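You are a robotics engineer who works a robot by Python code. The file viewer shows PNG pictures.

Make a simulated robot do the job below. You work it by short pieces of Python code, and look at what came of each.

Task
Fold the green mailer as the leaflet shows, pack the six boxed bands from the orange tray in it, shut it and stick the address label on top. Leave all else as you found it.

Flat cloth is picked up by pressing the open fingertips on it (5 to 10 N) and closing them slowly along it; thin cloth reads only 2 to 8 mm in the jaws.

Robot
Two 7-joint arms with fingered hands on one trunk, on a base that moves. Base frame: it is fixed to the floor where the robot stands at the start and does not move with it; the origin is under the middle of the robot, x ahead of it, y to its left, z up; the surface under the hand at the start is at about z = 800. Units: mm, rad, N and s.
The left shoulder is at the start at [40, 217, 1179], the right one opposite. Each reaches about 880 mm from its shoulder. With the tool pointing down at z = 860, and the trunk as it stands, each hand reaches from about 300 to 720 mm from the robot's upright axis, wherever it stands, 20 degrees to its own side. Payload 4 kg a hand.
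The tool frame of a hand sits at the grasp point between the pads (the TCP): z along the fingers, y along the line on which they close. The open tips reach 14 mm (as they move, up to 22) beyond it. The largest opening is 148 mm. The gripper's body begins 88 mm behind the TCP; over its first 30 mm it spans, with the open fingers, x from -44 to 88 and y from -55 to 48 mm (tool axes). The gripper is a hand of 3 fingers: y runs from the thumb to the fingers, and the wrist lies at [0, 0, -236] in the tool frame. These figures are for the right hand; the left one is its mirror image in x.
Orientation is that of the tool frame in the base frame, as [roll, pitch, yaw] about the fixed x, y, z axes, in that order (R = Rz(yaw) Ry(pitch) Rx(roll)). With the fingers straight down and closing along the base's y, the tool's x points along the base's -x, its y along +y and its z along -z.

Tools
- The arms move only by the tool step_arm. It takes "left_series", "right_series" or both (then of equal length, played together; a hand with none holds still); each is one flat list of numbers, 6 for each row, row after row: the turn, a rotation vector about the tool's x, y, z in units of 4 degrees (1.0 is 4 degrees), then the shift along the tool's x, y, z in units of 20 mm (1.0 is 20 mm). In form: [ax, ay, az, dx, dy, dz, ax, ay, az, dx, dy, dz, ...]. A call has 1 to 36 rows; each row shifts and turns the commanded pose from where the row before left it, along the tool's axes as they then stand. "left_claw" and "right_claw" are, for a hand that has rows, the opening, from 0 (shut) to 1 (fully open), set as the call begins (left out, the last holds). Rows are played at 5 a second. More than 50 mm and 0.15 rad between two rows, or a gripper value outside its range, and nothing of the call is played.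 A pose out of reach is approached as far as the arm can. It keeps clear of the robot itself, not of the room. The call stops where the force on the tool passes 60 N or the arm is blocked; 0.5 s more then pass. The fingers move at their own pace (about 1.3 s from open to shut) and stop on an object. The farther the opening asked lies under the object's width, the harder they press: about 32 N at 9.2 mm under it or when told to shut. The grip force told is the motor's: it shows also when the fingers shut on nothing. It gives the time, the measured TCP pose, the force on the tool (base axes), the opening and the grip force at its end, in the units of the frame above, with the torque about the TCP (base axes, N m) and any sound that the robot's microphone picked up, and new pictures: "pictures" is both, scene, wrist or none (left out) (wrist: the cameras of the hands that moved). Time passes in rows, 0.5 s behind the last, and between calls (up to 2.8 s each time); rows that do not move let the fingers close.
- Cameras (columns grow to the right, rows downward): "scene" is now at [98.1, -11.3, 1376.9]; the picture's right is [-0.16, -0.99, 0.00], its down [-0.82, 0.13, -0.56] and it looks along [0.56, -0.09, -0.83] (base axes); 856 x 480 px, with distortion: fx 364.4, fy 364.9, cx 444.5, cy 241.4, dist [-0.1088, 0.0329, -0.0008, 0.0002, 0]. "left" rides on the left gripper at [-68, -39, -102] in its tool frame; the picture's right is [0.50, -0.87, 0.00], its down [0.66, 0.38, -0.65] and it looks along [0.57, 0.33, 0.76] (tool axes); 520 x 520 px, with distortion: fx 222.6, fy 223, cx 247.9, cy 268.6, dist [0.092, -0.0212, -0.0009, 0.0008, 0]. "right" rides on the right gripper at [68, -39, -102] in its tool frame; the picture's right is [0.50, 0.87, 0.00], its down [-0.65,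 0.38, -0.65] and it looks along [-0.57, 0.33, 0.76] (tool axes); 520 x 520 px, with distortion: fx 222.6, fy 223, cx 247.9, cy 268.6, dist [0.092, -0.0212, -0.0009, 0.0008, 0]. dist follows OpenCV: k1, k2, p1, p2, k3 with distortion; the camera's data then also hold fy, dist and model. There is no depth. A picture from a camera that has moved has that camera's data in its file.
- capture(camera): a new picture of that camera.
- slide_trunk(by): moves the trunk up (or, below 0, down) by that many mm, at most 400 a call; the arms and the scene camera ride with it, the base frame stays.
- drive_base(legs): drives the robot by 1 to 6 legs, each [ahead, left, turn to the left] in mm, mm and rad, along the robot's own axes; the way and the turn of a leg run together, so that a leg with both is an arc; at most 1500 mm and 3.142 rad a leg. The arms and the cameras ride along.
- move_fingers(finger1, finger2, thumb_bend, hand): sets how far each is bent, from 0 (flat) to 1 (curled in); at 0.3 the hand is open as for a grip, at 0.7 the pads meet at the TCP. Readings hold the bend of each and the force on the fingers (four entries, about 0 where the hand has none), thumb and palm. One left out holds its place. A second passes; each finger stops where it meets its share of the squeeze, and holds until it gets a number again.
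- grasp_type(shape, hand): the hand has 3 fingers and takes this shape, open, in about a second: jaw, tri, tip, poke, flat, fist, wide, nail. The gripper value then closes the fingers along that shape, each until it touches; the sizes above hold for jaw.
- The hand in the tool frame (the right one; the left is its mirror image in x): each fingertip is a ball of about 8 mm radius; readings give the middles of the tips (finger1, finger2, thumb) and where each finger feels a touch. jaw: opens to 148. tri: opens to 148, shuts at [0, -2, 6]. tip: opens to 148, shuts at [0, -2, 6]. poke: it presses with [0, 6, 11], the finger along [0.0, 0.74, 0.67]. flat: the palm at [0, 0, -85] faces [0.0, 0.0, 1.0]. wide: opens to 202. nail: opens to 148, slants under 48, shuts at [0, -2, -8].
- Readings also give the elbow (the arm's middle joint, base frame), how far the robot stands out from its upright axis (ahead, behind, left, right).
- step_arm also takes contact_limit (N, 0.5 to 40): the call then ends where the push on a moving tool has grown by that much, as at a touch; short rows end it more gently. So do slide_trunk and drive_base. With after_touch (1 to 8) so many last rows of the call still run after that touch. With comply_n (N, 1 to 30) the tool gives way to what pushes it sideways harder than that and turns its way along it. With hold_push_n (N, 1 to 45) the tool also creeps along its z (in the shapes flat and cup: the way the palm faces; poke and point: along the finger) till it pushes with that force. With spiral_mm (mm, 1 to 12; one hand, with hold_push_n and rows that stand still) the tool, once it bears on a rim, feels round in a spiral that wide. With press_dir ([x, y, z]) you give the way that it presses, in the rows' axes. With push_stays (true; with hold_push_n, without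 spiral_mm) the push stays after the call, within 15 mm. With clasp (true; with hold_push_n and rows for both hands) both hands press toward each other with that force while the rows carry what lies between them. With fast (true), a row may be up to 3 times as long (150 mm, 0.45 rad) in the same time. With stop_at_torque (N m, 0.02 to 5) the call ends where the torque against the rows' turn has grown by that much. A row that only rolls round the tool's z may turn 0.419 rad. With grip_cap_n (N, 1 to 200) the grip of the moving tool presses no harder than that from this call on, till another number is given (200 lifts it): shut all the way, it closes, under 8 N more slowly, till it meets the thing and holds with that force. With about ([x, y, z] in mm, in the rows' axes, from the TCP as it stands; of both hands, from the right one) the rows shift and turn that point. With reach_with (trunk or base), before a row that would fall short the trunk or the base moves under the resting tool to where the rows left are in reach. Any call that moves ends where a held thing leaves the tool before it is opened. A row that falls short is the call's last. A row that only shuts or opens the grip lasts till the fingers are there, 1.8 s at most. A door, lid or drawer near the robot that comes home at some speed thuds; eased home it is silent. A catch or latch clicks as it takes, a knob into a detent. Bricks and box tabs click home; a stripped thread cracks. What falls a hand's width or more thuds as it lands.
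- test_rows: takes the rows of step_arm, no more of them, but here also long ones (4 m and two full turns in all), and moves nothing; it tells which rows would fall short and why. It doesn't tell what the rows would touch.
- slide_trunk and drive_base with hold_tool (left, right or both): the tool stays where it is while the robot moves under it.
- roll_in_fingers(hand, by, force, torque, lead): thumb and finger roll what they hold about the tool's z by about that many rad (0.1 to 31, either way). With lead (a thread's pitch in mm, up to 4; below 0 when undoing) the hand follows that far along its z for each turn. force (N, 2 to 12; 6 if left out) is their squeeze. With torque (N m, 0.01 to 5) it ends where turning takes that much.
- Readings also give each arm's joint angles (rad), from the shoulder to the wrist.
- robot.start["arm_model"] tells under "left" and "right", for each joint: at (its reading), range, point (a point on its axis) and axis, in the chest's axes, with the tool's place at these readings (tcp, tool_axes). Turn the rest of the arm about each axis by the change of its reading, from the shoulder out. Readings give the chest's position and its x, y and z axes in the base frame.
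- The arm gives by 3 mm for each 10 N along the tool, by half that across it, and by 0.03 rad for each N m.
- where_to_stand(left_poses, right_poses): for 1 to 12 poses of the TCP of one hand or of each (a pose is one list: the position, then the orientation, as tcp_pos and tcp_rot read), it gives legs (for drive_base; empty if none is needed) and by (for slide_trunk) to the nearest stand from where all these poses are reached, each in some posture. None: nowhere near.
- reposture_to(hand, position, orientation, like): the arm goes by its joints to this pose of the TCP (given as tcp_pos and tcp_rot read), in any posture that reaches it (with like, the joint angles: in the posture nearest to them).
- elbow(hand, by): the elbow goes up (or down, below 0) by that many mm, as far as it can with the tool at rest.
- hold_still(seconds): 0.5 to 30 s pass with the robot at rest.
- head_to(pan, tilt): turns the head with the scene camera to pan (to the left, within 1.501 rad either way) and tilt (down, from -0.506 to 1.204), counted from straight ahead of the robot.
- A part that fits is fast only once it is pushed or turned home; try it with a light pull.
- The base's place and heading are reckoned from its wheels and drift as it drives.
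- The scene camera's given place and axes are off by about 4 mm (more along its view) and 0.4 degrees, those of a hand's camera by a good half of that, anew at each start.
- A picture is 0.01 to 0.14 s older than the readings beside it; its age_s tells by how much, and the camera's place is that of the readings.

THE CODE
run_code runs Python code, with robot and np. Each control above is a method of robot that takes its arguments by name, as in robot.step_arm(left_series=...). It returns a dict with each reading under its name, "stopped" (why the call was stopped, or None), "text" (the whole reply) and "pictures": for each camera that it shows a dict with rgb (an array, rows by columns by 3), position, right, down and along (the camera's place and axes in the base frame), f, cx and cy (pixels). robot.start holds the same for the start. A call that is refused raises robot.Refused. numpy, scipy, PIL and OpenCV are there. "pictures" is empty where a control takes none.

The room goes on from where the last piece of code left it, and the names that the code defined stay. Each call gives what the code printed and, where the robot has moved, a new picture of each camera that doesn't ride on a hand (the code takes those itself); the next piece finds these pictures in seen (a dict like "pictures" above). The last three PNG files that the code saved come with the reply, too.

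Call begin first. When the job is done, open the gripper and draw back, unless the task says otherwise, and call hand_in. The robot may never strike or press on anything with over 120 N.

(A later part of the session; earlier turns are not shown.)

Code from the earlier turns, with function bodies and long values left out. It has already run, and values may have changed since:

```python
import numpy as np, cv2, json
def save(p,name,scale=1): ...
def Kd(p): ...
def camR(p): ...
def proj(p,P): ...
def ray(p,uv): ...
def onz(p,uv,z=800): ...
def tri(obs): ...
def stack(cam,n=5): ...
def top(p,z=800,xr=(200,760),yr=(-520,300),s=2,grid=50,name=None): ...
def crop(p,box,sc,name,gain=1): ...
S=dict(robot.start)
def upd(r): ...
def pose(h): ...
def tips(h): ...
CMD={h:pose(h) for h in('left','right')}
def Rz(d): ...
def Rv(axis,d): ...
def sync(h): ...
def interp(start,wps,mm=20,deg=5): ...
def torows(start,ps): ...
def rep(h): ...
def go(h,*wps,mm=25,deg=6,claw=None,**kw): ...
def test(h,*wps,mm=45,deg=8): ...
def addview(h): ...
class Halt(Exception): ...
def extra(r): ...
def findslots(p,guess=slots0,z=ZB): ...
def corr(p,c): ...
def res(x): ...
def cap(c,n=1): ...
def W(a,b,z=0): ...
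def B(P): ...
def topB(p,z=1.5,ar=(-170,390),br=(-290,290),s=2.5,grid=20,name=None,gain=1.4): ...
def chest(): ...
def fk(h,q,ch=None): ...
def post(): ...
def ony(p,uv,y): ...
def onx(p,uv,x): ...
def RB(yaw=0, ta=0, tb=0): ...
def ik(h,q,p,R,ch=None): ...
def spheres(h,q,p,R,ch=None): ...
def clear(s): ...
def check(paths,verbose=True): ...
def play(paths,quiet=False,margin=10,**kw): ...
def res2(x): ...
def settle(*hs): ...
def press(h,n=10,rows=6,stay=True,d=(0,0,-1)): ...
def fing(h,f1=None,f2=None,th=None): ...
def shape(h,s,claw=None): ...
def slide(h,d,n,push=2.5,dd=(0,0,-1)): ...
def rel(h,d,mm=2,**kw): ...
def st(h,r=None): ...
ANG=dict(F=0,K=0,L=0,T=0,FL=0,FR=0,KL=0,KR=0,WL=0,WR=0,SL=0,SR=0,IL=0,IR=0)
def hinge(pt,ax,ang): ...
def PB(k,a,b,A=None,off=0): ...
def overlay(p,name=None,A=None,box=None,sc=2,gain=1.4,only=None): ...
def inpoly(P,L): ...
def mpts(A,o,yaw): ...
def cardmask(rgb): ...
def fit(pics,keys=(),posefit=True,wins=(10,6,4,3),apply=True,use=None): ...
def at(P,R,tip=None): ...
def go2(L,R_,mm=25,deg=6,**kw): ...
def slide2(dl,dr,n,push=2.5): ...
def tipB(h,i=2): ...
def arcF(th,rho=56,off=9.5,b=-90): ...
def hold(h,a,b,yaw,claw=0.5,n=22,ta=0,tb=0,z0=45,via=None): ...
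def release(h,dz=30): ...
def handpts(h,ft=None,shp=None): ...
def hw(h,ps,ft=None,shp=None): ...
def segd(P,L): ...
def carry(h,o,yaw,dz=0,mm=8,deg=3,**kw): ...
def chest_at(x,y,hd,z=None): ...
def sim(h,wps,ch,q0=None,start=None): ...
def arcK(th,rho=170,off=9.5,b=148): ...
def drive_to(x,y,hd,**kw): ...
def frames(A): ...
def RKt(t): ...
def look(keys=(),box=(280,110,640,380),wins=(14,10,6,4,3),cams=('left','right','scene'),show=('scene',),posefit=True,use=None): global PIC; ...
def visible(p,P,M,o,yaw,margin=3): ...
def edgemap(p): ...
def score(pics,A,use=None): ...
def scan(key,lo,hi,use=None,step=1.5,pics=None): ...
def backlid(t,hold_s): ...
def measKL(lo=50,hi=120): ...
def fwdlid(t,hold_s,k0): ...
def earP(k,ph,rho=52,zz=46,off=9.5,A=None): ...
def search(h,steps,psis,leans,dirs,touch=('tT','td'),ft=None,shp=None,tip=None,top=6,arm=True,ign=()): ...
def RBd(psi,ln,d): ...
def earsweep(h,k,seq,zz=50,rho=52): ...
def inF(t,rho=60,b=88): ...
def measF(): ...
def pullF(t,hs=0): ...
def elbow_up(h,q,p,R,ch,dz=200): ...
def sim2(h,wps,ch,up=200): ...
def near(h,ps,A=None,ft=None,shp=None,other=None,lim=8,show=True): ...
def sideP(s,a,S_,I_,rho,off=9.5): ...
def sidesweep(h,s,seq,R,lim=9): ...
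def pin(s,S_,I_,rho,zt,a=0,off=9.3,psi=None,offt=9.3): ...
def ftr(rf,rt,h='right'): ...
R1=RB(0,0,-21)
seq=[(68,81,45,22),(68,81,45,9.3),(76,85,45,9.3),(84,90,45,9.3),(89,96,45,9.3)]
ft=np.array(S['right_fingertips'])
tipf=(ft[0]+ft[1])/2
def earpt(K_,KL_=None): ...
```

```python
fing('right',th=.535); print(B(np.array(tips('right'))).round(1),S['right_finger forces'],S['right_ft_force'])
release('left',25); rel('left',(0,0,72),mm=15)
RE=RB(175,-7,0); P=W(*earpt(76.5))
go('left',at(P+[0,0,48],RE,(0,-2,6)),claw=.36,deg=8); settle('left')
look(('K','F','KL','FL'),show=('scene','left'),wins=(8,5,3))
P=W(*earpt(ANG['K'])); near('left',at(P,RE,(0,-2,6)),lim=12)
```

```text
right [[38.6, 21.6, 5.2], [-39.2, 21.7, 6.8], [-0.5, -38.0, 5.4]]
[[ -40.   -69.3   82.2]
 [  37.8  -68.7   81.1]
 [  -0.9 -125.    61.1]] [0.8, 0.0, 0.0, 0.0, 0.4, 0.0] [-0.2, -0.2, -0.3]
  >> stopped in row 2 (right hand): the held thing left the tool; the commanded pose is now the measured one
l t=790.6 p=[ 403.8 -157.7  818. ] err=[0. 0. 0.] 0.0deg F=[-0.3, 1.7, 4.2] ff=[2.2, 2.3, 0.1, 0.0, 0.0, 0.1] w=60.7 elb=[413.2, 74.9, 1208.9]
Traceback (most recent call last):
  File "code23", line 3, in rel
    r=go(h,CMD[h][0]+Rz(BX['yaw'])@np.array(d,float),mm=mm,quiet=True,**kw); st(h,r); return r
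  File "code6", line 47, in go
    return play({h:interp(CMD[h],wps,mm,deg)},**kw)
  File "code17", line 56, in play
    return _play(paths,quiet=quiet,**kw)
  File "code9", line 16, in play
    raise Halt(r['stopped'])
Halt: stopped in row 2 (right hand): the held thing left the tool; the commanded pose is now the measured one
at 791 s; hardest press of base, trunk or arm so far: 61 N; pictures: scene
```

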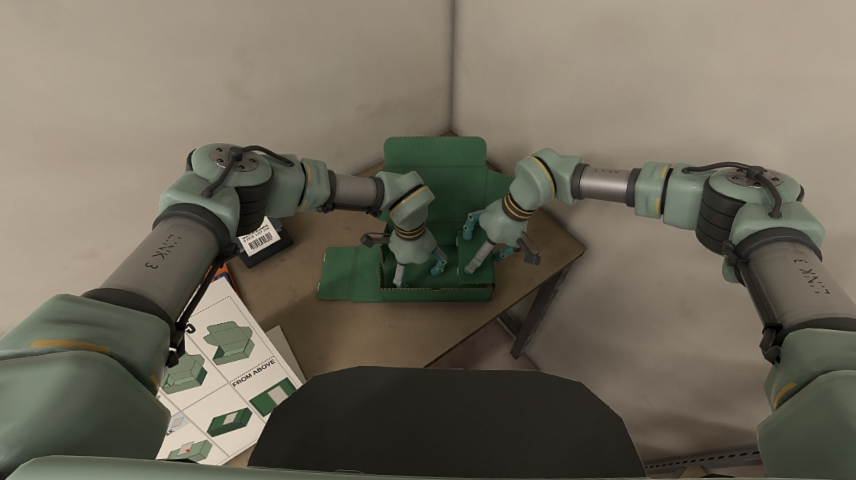

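```python
def gor(h,*wps,tries=6,**kw):
    for i in range(tries):
        try: return go(h,*wps,**kw)
        except Halt as e:
            if 'held thing left' not in str(e): raise
            wps=wps[-1:]
    raise Halt('retries')
sync('left'); p0=pose('left')[0].copy(); p0[2]=835
gor('left',p0,mm=6,quiet=True); p0[2]=912; gor('left',p0,mm=15,quiet=True)
RE=RB(175,-7,0); P=W(*earpt(76.5))
gor('left',at(P+[0,0,48],RE,(0,-2,6)),claw=.36,deg=8); settle('left')
look(('K','F','KL','FL'),show=('scene','left'),wins=(8,5,3))
P=W(*earpt(ANG['K'])); near('left',at(P,RE,(0,-2,6)),lim=12)
print(S['right_finger forces'])
```

```text
>> stopped in row 3 (right hand): the held thing left the tool; the commanded pose is now the measured one
l t=794.6 p=[ 408.8 -152.5  910.4] err=[0. 0. 0.] 0.0deg F=[0.5, -0.5, 0.4] ff=[0.0, 0.1, 0.0, 0.0, 0.1, 0.0] w=39.0 elb=[442.7, 100.6, 1273.1]
  >> stopped in row 3 (right hand): the held thing left the tool; the commanded pose is now the measured one
l t=795.8 p=[ 416.  -148.   910.9] err=[0. 0. 0.] 0.0deg F=[-0.2, -0.9, 0.6] ff=[0.1, 0.0, 0.1, 0.0, 0.0, 0.0] w=52.2 elb=[447.2, 111.3, 1274.9]
l t=797.5 p=[ 472.6 -120.7  907.3] err=[ 1.3  0.8 -0.5] 0.2deg F=[0.0, 0.4, 0.1] ff=[0.1, 0.0, 0.0, 0.0, 0.0, 0.1] w=52.2 elb=[457.2, 155.1, 1260.0]
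fit [ 381.9 -200.9  -35.4] {'K': 77.0, 'F': 85.4, 'KL': 85.7, 'FL': 82.9} n 1350 med 0.5
{'2T-KL': 10, '2d-KL': 11}
[1.1, 0.0, 0.0, 0.0, 0.4, 0.0]
at 798 s; hardest press of base, trunk or arm so far: 61 N; pictures: scene, scene_o.png, left_o.png
```

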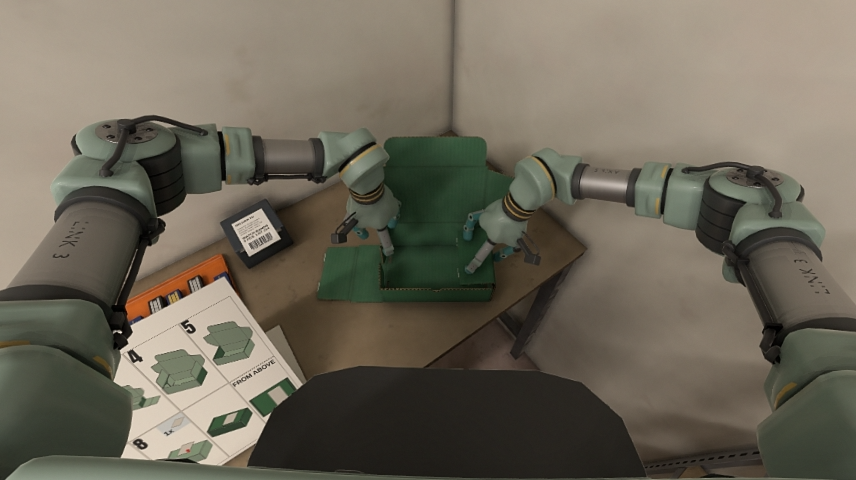

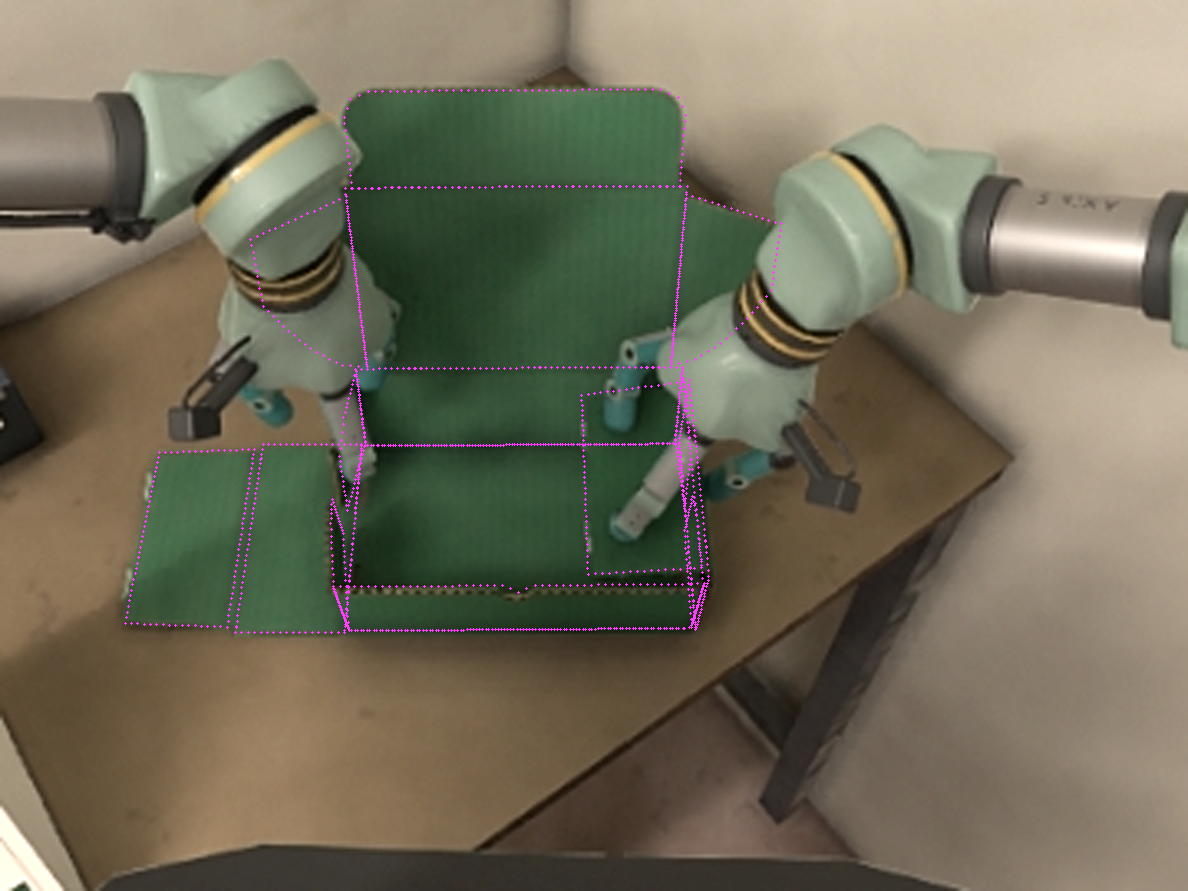

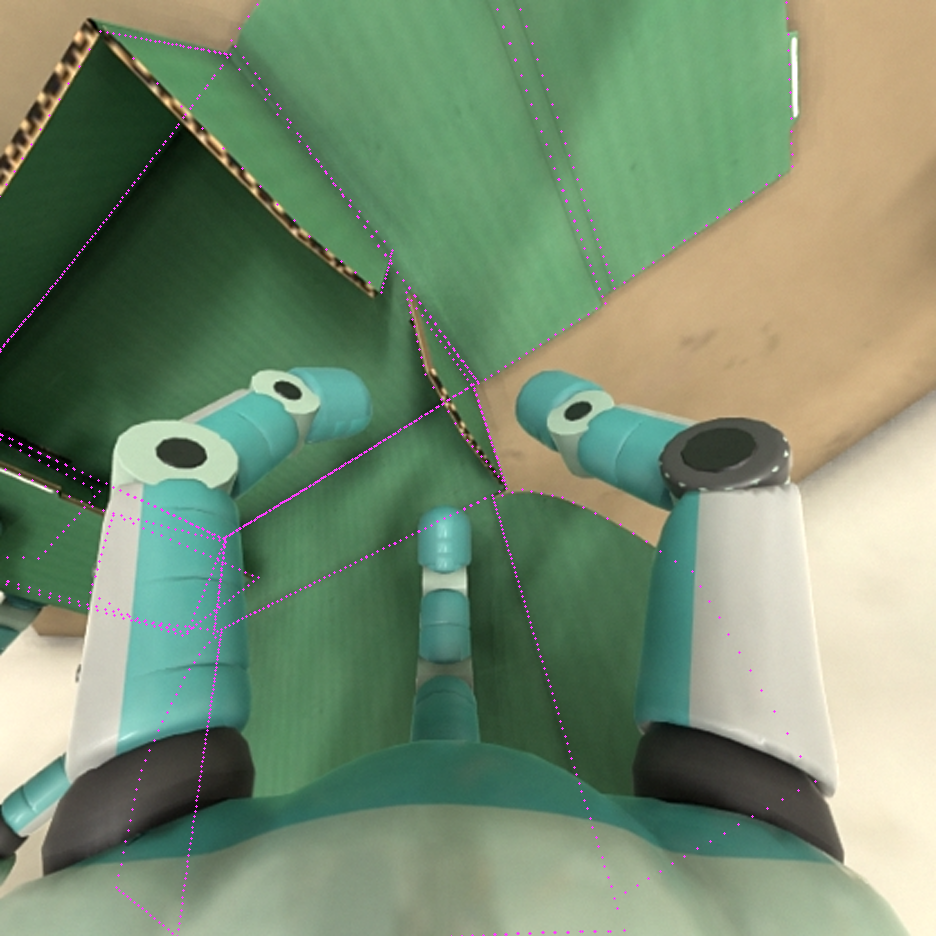

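```python
gor('left',at(P,RE,(0,-2,6)),mm=10,quiet=True); settle('left')
r=upd(robot.step_arm(left_series=[0]*6*8,left_claw=0,grip_cap_n=10)); extra(r); print(r['stopped'],S['left_fingertips'],S['left_finger forces'],S['left_ft_force'])
for K_ in (81,85,88.5):
    r=gor('left',at(W(*earpt(K_,87)),RE,(0,-2,6)),mm=2.5,quiet=True); print(K_,S['left_ft_force'],S['left_finger forces'],S['right_finger forces'])
ANG['K']=88
look(('K','L','F','SR','IR'),show=('scene','left'),wins=(12,8,5,3))
```

```text
>> stopped in row 5 (right hand): the held thing left the tool; the commanded pose is now the measured one
l t=800.2 p=[ 471.7 -123.9  857.8] err=[0. 0. 0.] 0.0deg F=[1.1, -0.4, 0.5] ff=[0.0, 0.0, 0.1, 0.1, 0.0, 0.0] w=52.2 elb=[447.3, 145.5, 1224.3]
None [[-6.8, 5.6, 4.6], [5.7, 4.2, 4.6], [1.6, -9.8, 5.9]] [9.9, 9.6, 0.0, 0.0, 10.3, 0.0] [-0.3, 0.1, -0.3]
81 [2.6, -0.2, 0.2] [10.3, 0.1, 0.0, 0.0, 10.4, 0.1] [0.1, 0.5, 0.0, 0.0, 1.2, 0.0]
  >> stopped in row 2 (right hand): the held thing left the tool; the commanded pose is now the measured one
l t=807.6 p=[ 465.9 -120.2  855.7] err=[0. 0. 0.] 0.0deg F=[1.1, -0.2, 0.1] ff=[0.0, 0.0, 0.1, 0.0, 10.3, 0.0] w=2.7 elb=[447.2, 146.9, 1220.7]
  >> stopped in row 2 (right hand): the held thing left the tool; the commanded pose is now the measured one
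l t=808.4 p=[ 464.8 -119.7  856.5] err=[0. 0. 0.] 0.0deg F=[0.8, 0.1, 1.0] ff=[0.0, 0.0, 0.0, 0.0, 10.1, 0.1] w=2.7 elb=[447.2, 146.9, 1220.7]
85 [-1.4, 1.7, 3.5] [0.0, 0.0, 0.0, 0.0, 11.0, 0.1] [0.7, 0.0, 0.0, 0.0, 0.8, 0.1]
  >> stopped in row 2 (right hand): the held thing left the tool; the commanded pose is now the measured one
l t=810.6 p=[ 463.7 -119.6  849.8] err=[0. 0. 0.] 0.0deg F=[-0.9, 1.0, 1.9] ff=[0.1, 0.0, 0.0, 0.0, 10.6, 0.1] w=2.8 elb=[446.6, 146.9, 1219.1]
  >> stopped in row 1 (right hand): the held thing left the tool; the commanded pose is now the measured one
l t=811.7 p=[ 463.4 -118.3  852.3] err=[0. 0. 0.] 0.0deg F=[-0.2, -1.0, 0.8] ff=[0.0, 0.0, 0.0, 0.0, 10.5, 0.0] w=2.8 elb=[445.8, 148.4, 1220.8]
  >> stopped in row 2 (right hand): the held thing left the tool; the commanded pose is now the measured one
l t=813.1 p=[ 459.8 -118.   850.6] err=[0. 0. 0.] 0.0deg F=[-0.5, 1.0, 2.2] ff=[0.0, 0.0, 0.0, 0.0, 10.9, 0.0] w=2.8 elb=[447.9, 144.1, 1216.9]
  >> stopped in row 2 (right hand): the held thing left the tool; the commanded pose is now the measured one
l t=814.1 p=[ 461.  -118.4  850.3] err=[0. 0. 0.] 0.0deg F=[0.7, 0.1, 2.4] ff=[0.1, 0.0, 0.0, 0.0, 10.7, 0.1] w=2.8 elb=[447.1, 149.7, 1215.7]
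88.5 [0.1, 1.1, 2.8] [0.1, 0.1, 0.0, 0.1, 10.7, 0.1] [0.5, 0.1, 0.0, 0.0, 0.1, 0.0]
fit [ 380.5 -200.9  -35. ] {'K': 89.6, 'L': -1.2, 'F': 85.4, 'SR': 88.9, 'IR': 100.4} n 1298 med 0.51
at 815 s; hardest press of base, trunk or arm so far: 61 N; pictures: scene, scene_o.png, left_o.png
```

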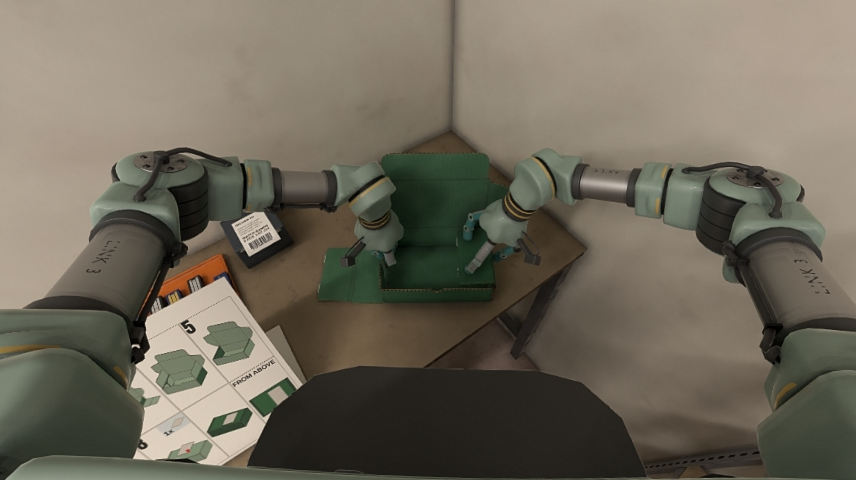

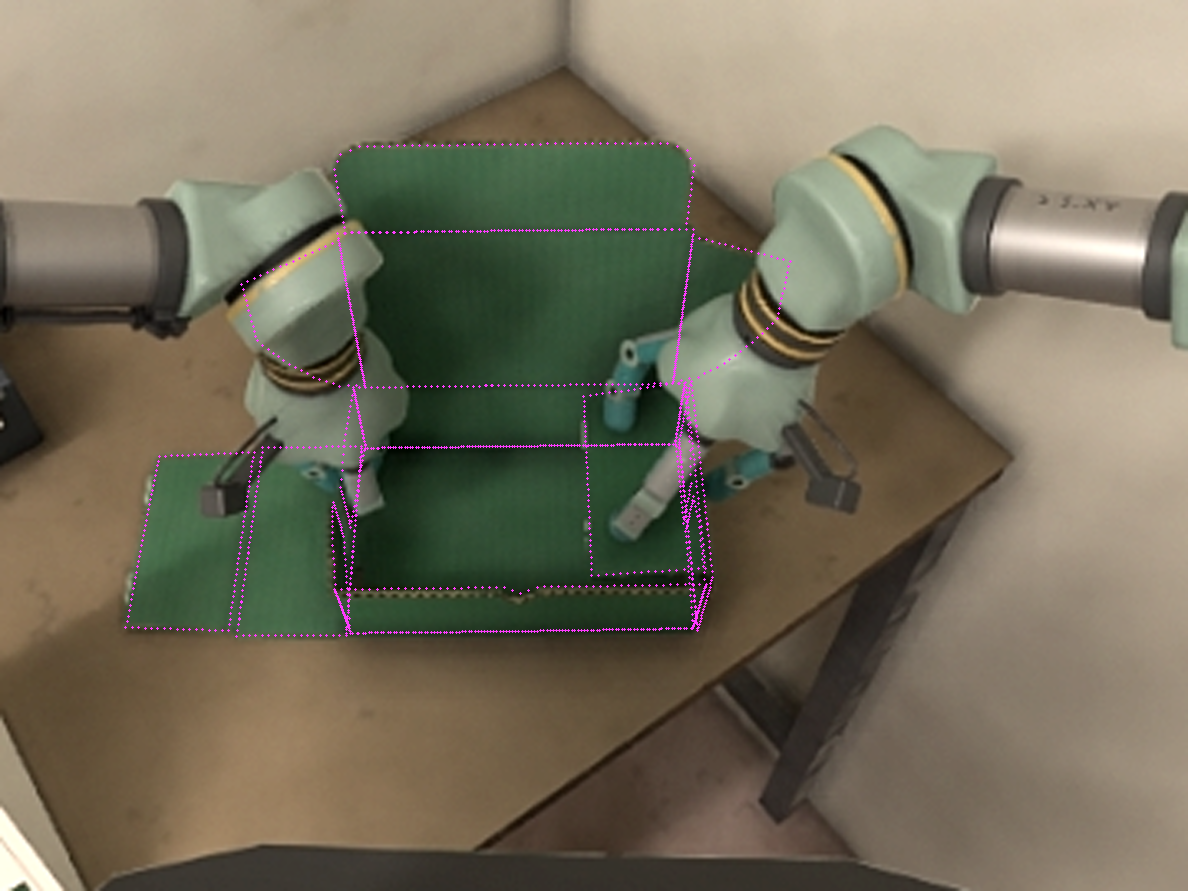

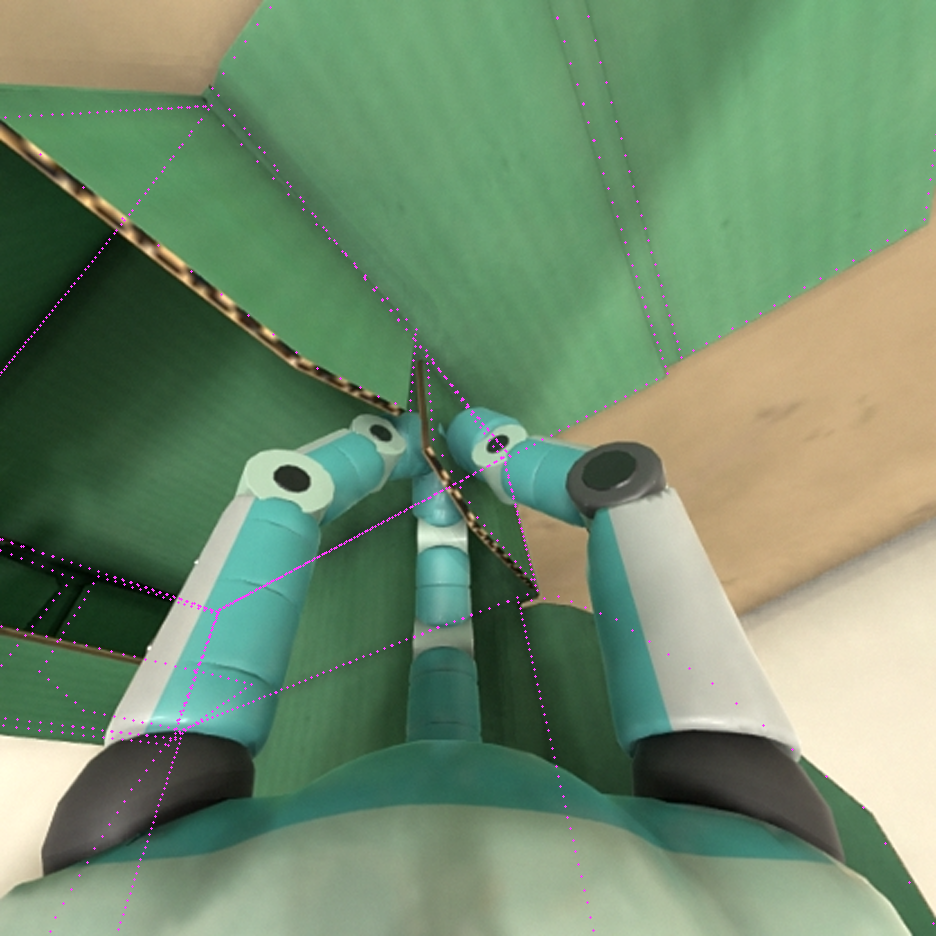

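```python
def r2b(r): return float(np.interp(r,[-8,8,26,38,45,62,82],[.8,.7,.6,.535,.5,.4,.3]))
def rollstep(h,s,I_,lim=9,S_=90):
    rho=np.interp(I_,[98,135,150,165,180],[45,45,44,42,42]); zt=np.interp(I_,[98,110,122,135,150,165,178],[58,56,52,48,42,37,34])
    ps,r,th=pin(s,S_,I_,rho,zt,offt=8.8,off=9)
    gor(h,ps,mm=5,deg=3,quiet=True)
    f0=list(S[h+'_finger forces']); b=r2b(r); upd(robot.move_fingers(hand=h,finger1=b,finger2=b,thumb_bend=b)); 
    r_=robot.hold_still(seconds=.5); upd(r_); extra(r_)
    print(I_,'r',round(r,1),f0,S[h+'_finger forces'],S[h+'_ft_force'],B(np.array(tips(h))).round(0).tolist(),[l for l in r_['text'].split('\n') if 'sound' in l.lower() or 'click' in l.lower()])
    if max(S[h+'_finger forces'])>lim: raise Halt('force')
try:
    for I_ in (106,113,120,128): rollstep('right',-1,I_)
except Halt as e: print(e)
ANG['IR']=I_
look(('K','L','F','SR','IR'),show=('scene','right'),wins=(12,8,5,3))
```

```text
106 r 40.9 [0.9, 0.0, 0.1, 0.1, 0.4, 0.0] [1.2, 0.1, 0.0, 0.0, 0.6, 0.0] [-0.3, -0.4, 1.2] [[-35.0, -64.0, 72.0], [37.0, -65.0, 72.0], [1.0, -124.0, 57.0]] []
  >> stopped in row 2 (right hand): the held thing left the tool; the commanded pose is now the measured one
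r t=819.9 p=[ 331.5 -273.9  869.9] err=[0. 0. 0.] 0.0deg F=[-0.3, 0.4, 1.2] ff=[1.1, 0.3, 0.0, 0.0, 0.0, 0.0] w=57.9 elb=[58.7, -373.8, 1224.2]
113 r 39.9 [0.9, 0.0, 0.0, 0.0, 0.4, 0.0] [1.3, 0.0, 0.0, 0.0, 0.1, 0.0] [0.7, 0.2, 0.5] [[-36.0, -65.0, 66.0], [36.0, -63.0, 67.0], [1.0, -125.0, 55.0]] []
120 r 38.7 [1.3, 0.2, 0.1, 0.1, 0.0, 0.0] [1.2, 0.0, 0.1, 0.0, 1.3, 0.0] [-1.4, -0.3, 0.1] [[-31.0, -68.0, 63.0], [33.0, -66.0, 62.0], [1.0, -126.0, 54.0]] []
  >> stopped in row 2 (right hand): the held thing left the tool; the commanded pose is now the measured one
r t=827.4 p=[ 330.4 -273.4  860.8] err=[0. 0. 0.] 0.0deg F=[0.2, 0.3, 1.6] ff=[1.5, 0.0, 0.0, 0.1, 0.2, 0.1] w=53.0 elb=[79.2, -360.9, 1229.0]
128 r 36.9 [1.1, 0.0, 0.1, 0.1, 0.5, 0.0] [1.5, 0.1, 0.0, 0.1, 1.3, 0.0] [-0.1, -0.3, 0.1] [[-37.0, -71.0, 56.0], [31.0, -72.0, 55.0], [-1.0, -125.0, 52.0]] []
fit [ 380.4 -200.2  -35.5] {'K': 87.8, 'L': 0.9, 'F': 85.1, 'SR': 88.0, 'IR': 130.7} n 1181 med 0.51
at 830 s; hardest press of base, trunk or arm so far: 61 N; pictures: scene, scene_o.png, right_o.png
```

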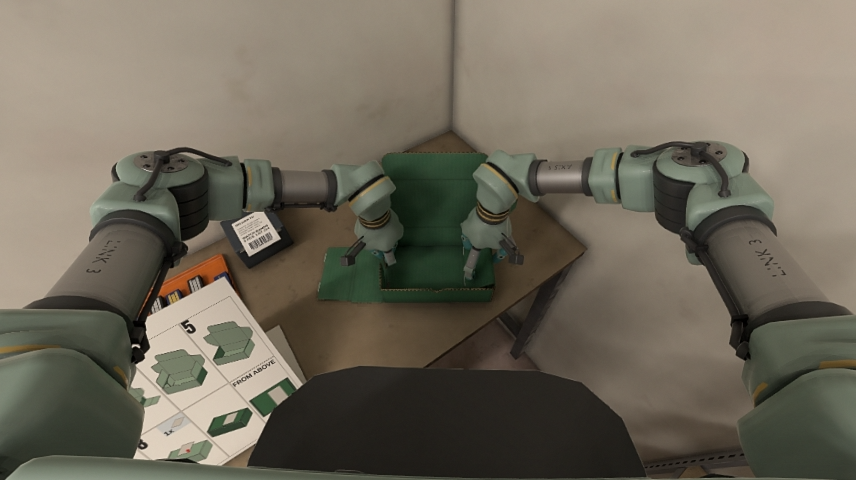

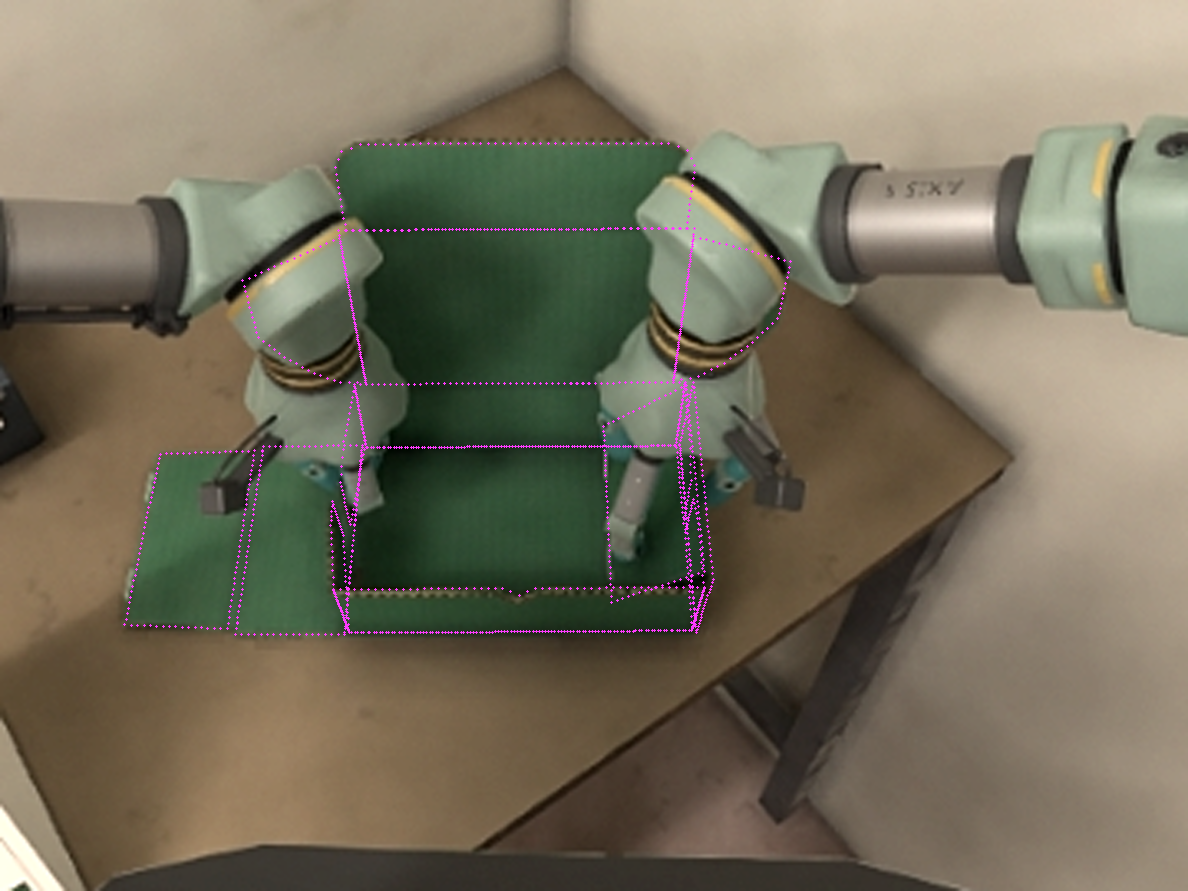

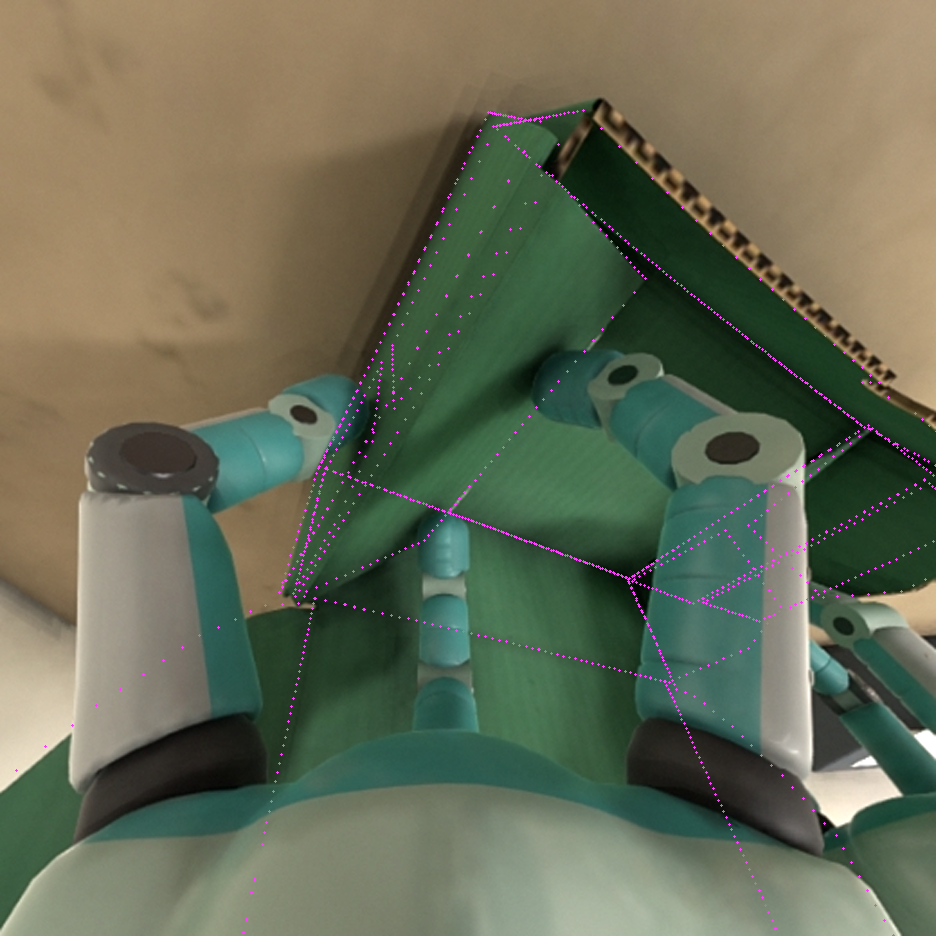

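```python
try:
    for I_ in (137,146,155,163,170): rollstep('right',-1,I_)
except Halt as e: print(e)
ANG['IR']=I_
look(('K','L','F','SR','IR'),show=('scene','right','left'),wins=(8,5,3))
```

```text
137 r 34.4 [0.0, 1.1, 0.0, 0.0, 0.1, 0.0] [1.2, 0.0, 0.0, 0.0, 1.6, 0.0] [-1.0, -1.6, -0.8] [[-30.0, -73.0, 52.0], [30.0, -72.0, 50.0], [-1.0, -123.0, 51.0]] []
146 r 31.2 [0.5, 0.5, 0.1, 0.1, 0.0, 0.0] [0.1, 1.2, 0.1, 0.0, 2.5, 0.1] [-1.0, -1.3, 1.7] [[-27.0, -80.0, 44.0], [25.0, -81.0, 45.0], [-0.0, -125.0, 44.0]] []
  >> stopped in row 2 (right hand): the held thing left the tool; the commanded pose is now the measured one
r t=837.6 p=[ 323.3 -279.4  846.3] err=[0. 0. 0.] 0.0deg F=[1.0, -0.3, 1.3] ff=[1.4, 0.0, 0.1, 0.0, 0.0, 0.0] w=41.7 elb=[99.0, -342.1, 1229.6]
155 r 27.5 [0.0, 0.8, 0.1, 0.0, 0.1, 0.1] [0.1, 1.3, 0.0, 0.1, 0.8, 0.1] [0.4, -0.1, 0.0] [[-25.0, -83.0, 38.0], [25.0, -83.0, 39.0], [-1.0, -126.0, 41.0]] []
163 r 23.8 [0.1, 1.5, 0.0, 0.0, 0.9, 0.0] [1.1, 0.9, 0.0, 0.1, 1.2, 0.0] [0.1, 0.2, 0.0] [[-19.0, -90.0, 37.0], [16.0, -89.0, 37.0], [-1.0, -124.0, 39.0]] []
170 r 20.7 [0.7, 0.7, 0.0, 0.1, 0.0, 0.0] [0.0, 1.6, 0.0, 0.0, 1.2, 0.0] [-0.2, 0.0, -0.1] [[-19.0, -90.0, 35.0], [23.0, -92.0, 33.0], [1.0, -125.0, 35.0]] []
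fit [ 381.1 -203.6  -34.6] {'K': 88.4, 'L': 0.4, 'F': 84.7, 'SR': 91.5, 'IR': 167.0} n 1107 med 0.54
at 845 s; hardest press of base, trunk or arm so far: 61 N; pictures: scene, scene_o.png, right_o.png, left_o.png
```

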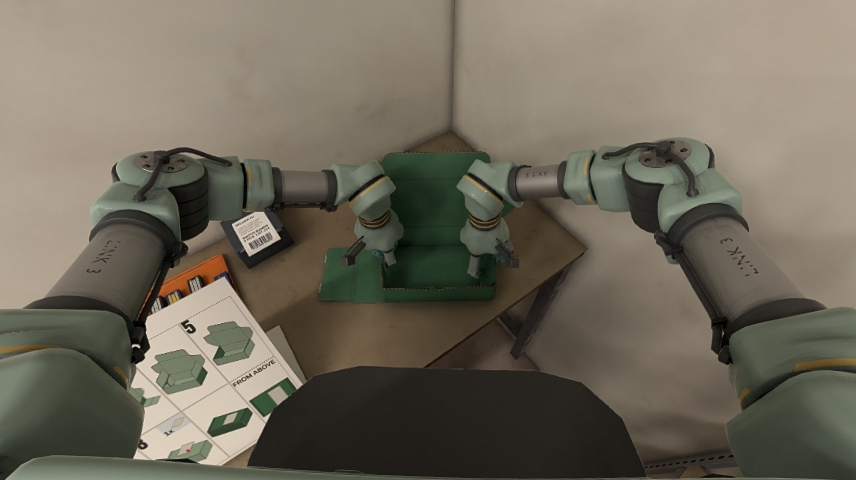

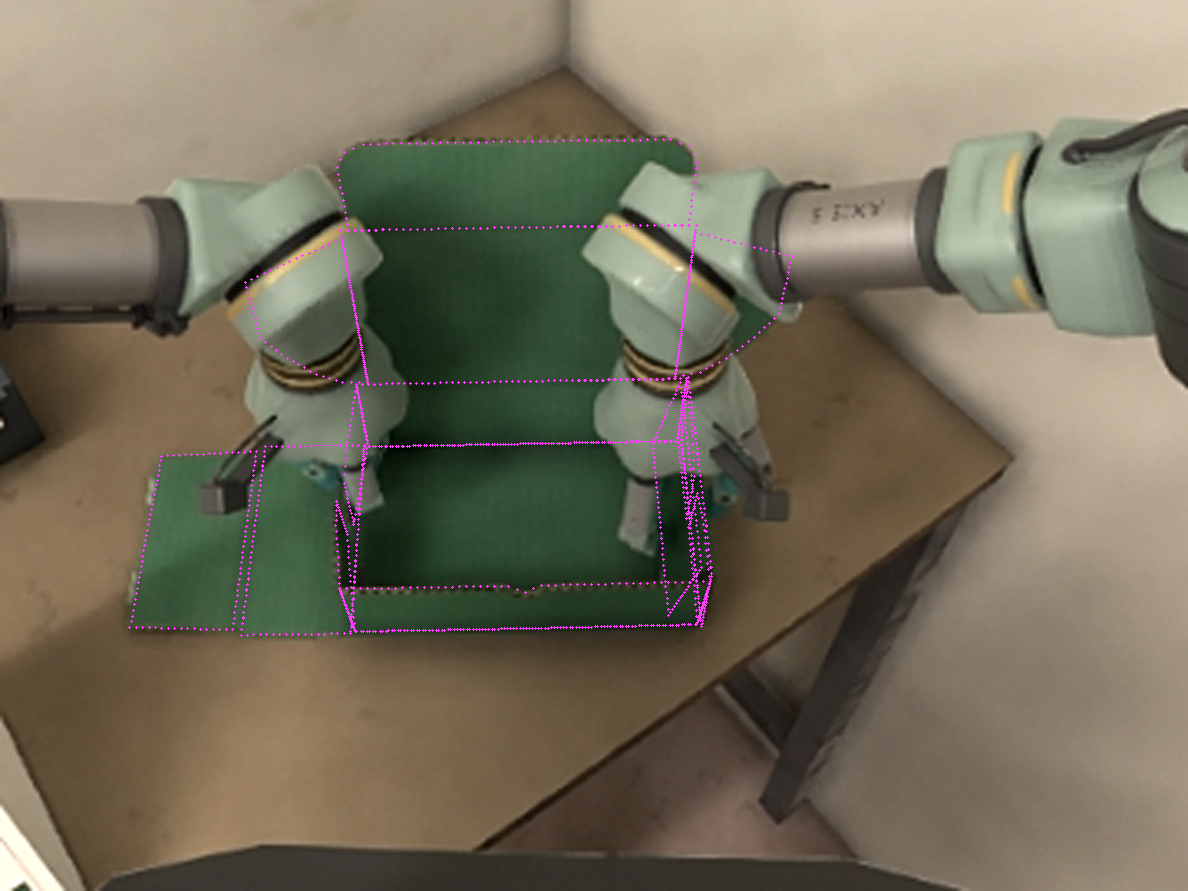

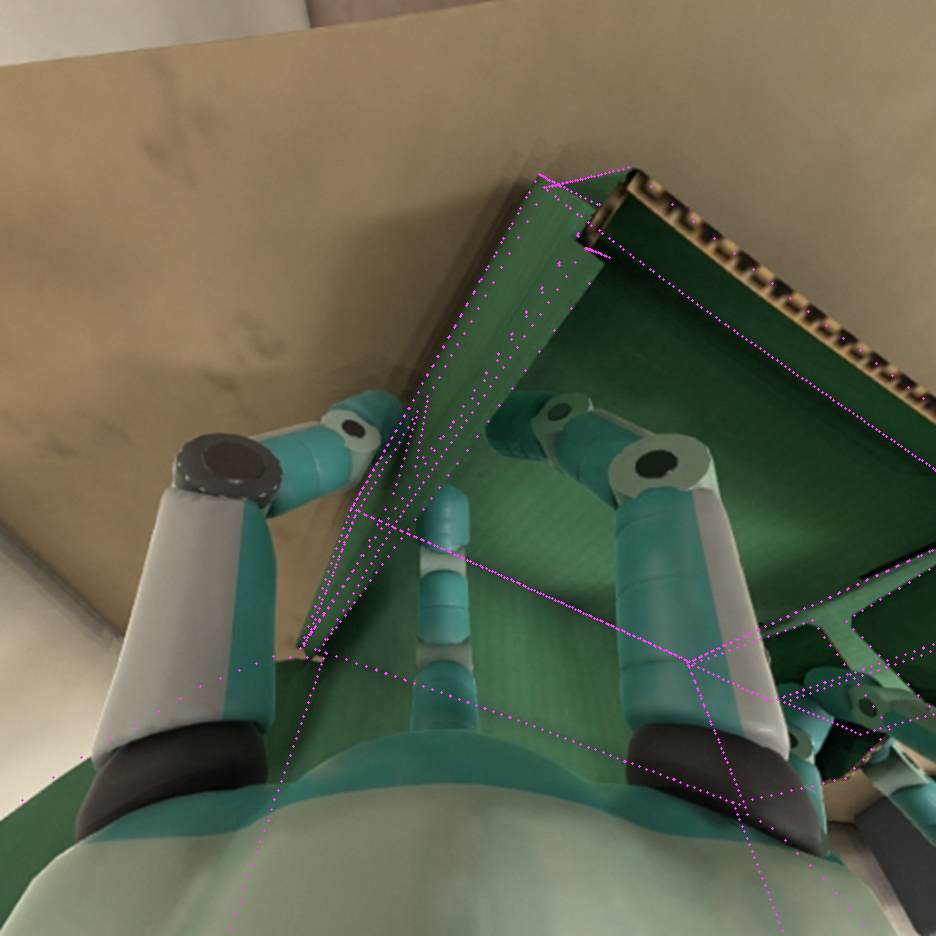

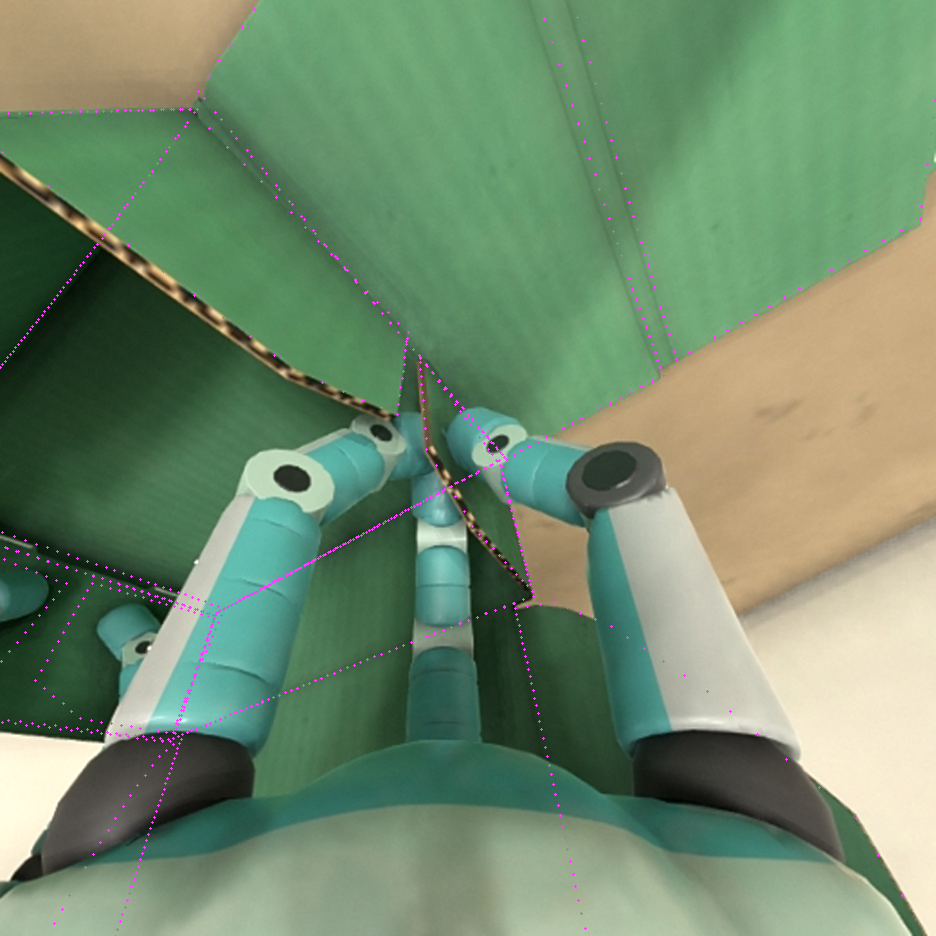

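```python
gor('right',(W(0,-107,36),RB(0,0,0)),mm=3,deg=2,quiet=True)
print(S['right_finger forces'])
r=upd(robot.step_arm(right_series=[0]*6*8,right_claw=0,grip_cap_n=12)); extra(r); print(r['text'])
```

```text
>> stopped in row 4 (right hand): the held thing left the tool; the commanded pose is now the measured one
r t=846.6 p=[ 321.2 -287.6  839.6] err=[0. 0. 0.] 0.0deg F=[1.1, 0.0, 0.2] ff=[0.0, 1.3, 0.0, 0.1, 0.5, 0.0] w=24.9 elb=[92.6, -345.1, 1223.0]
  >> stopped in row 2 (right hand): the held thing left the tool; the commanded pose is now the measured one
r t=848.0 p=[ 321.5 -292.3  837.1] err=[0. 0. 0.] 0.0deg F=[1.1, 0.7, 0.5] ff=[0.0, 1.5, 0.0, 0.1, 0.1, 0.1] w=24.4 elb=[87.0, -351.7, 1218.8]
[0.1, 1.9, 0.0, 0.0, 0.0, 0.0]
t: 851.2
left_tcp_pos: [461.9, -119.8, 849.5]
left_tcp_rot: [-3.132, -0.122, -0.706]
left_ft_force: [0.3, -0.7, 1.5]
left_mean force: [-0.21, -0.22, 1.31]
left_wrist_torque: [0.01, -0.02, -0.01]
left_grip_width: 2.8
left_finger_force: 9.4
left_shape: jaw
left_bend: [0.7, 0.71, 0.69]
left_finger forces: [0.0, 0.1, 0.0, 0.1, 10.0, 0.1]
left_fingertips: [[-6.3, 3.5, 4.5], [4.9, 5.3, 3.8], [0.2, -9.1, 6.3]]
left_touch: [-, -, [0.0, -4.3, 4.9]]
left_joint angles: [1.312, 0.426, -1.909, 1.419, -2.231, 1.236, 2.321]
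left_elbow: [444.7, 147.7, 1218.4]
right_tcp_pos: [319.6, -293.2, 836.5]
right_tcp_rot: [3.136, 0.002, 2.538]
right_ft_force: [0.1, -0.4, -0.8]
right_mean force: [0.67, 0.21, 0.36]
right_wrist_torque: [-0.03, 0.02, -0.04]
right_grip_width: 14.8
right_finger_force: 12.0
right_shape: jaw
right_bend: [0.7, 0.71, 0.64]
right_finger forces: [5.0, 9.8, 0.1, 0.1, 10.6, 0.0]
right_fingertips: [[9.1, 6.7, 1.4], [-3.2, 5.4, 4.9], [-0.4, -15.7, 4.9]]
right_touch: [[6.4, 1.9, 3.1], [-1.5, 1.3, 4.9], [0.5, -11.5, 5.3]]
right_joint angles: [1.337, 0.241, -2.007, 1.227, -1.974, 1.208, 2.244]
right_elbow: [81.8, -353.5, 1219.0]
right joints allow a turn about the tool's z of: [1.222, -5.236]
trunk travel left (down, up): [-485.0, 21.0]
robot x, y, heading: [-52.9, 102.9, -0.654]
stands out: [598.0, 276.0, 419.0, 357.0]
chest position: [-50.2, 98.7, 1314.3]
chest axes: [[0.7924, -0.6099, -0.0052], [0.6099, 0.7925, -0.0002], [0.0042, -0.003, 1.0]]
head pan, tilt: [0.028, 0.951]
hardest press of base, trunk or arm so far: 61 N
stops so far: 4
at 851 s; hardest press of base, trunk or arm so far: 61 N; pictures: scene
```

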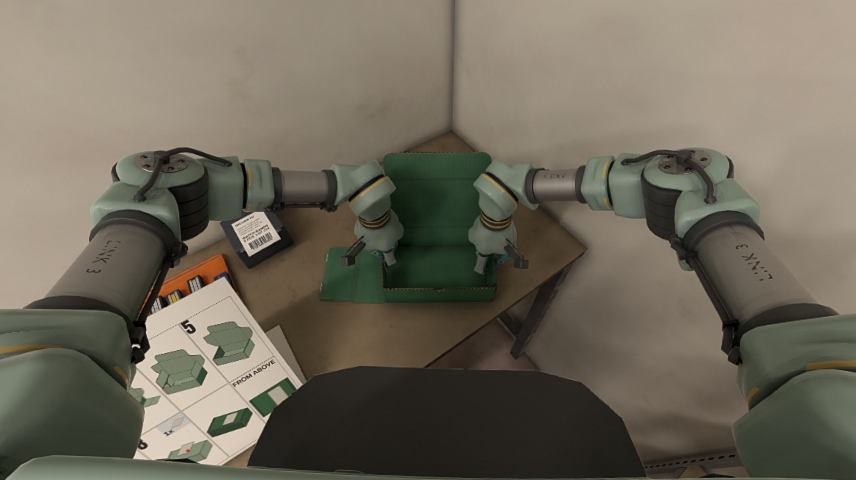

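```python
def snd(r): return [l for l in r['text'].split('\n') if any(w in l.lower() for w in ('sound','click','heard','thud','crack'))]
for c in (17,23):
    r=upd(robot.step_arm(right_series=[0]*6*6,right_claw=0,grip_cap_n=c)); extra(r)
    print(c,S['right_grip_width'],S['right_finger forces'],S['right_fingertips'],S['right_touch'],snd(r),r['stopped'])
    if snd(r): break
look(('K','F','SR','IR'),show=('right','left'),wins=(8,5,3))
```

```text
17 14.4 [0.1, 15.6, 0.0, 0.1, 14.6, 0.0] [[8.1, 4.0, 2.0], [-2.9, 3.9, 5.0], [-0.4, -15.7, 4.9]] [None, [-0.9, 0.1, 4.0], [0.4, -11.0, 4.7]] [] None
23 13.8 [0.0, 22.1, 0.0, 0.0, 20.9, 0.0] [[6.5, 5.9, 1.1], [-2.9, 3.9, 5.0], [0.1, -15.1, 4.3]] [None, [-1.1, 0.7, 4.5], [-0.8, -9.7, 5.4]] [] None
fit [ 379.2 -203.   -35.4] {'K': 88.0, 'F': 85.5, 'SR': 90.3, 'IR': 160.7} n 1028 med 0.54
at 854 s; hardest press of base, trunk or arm so far: 61 N; pictures: scene, right_o.png, left_o.png
```

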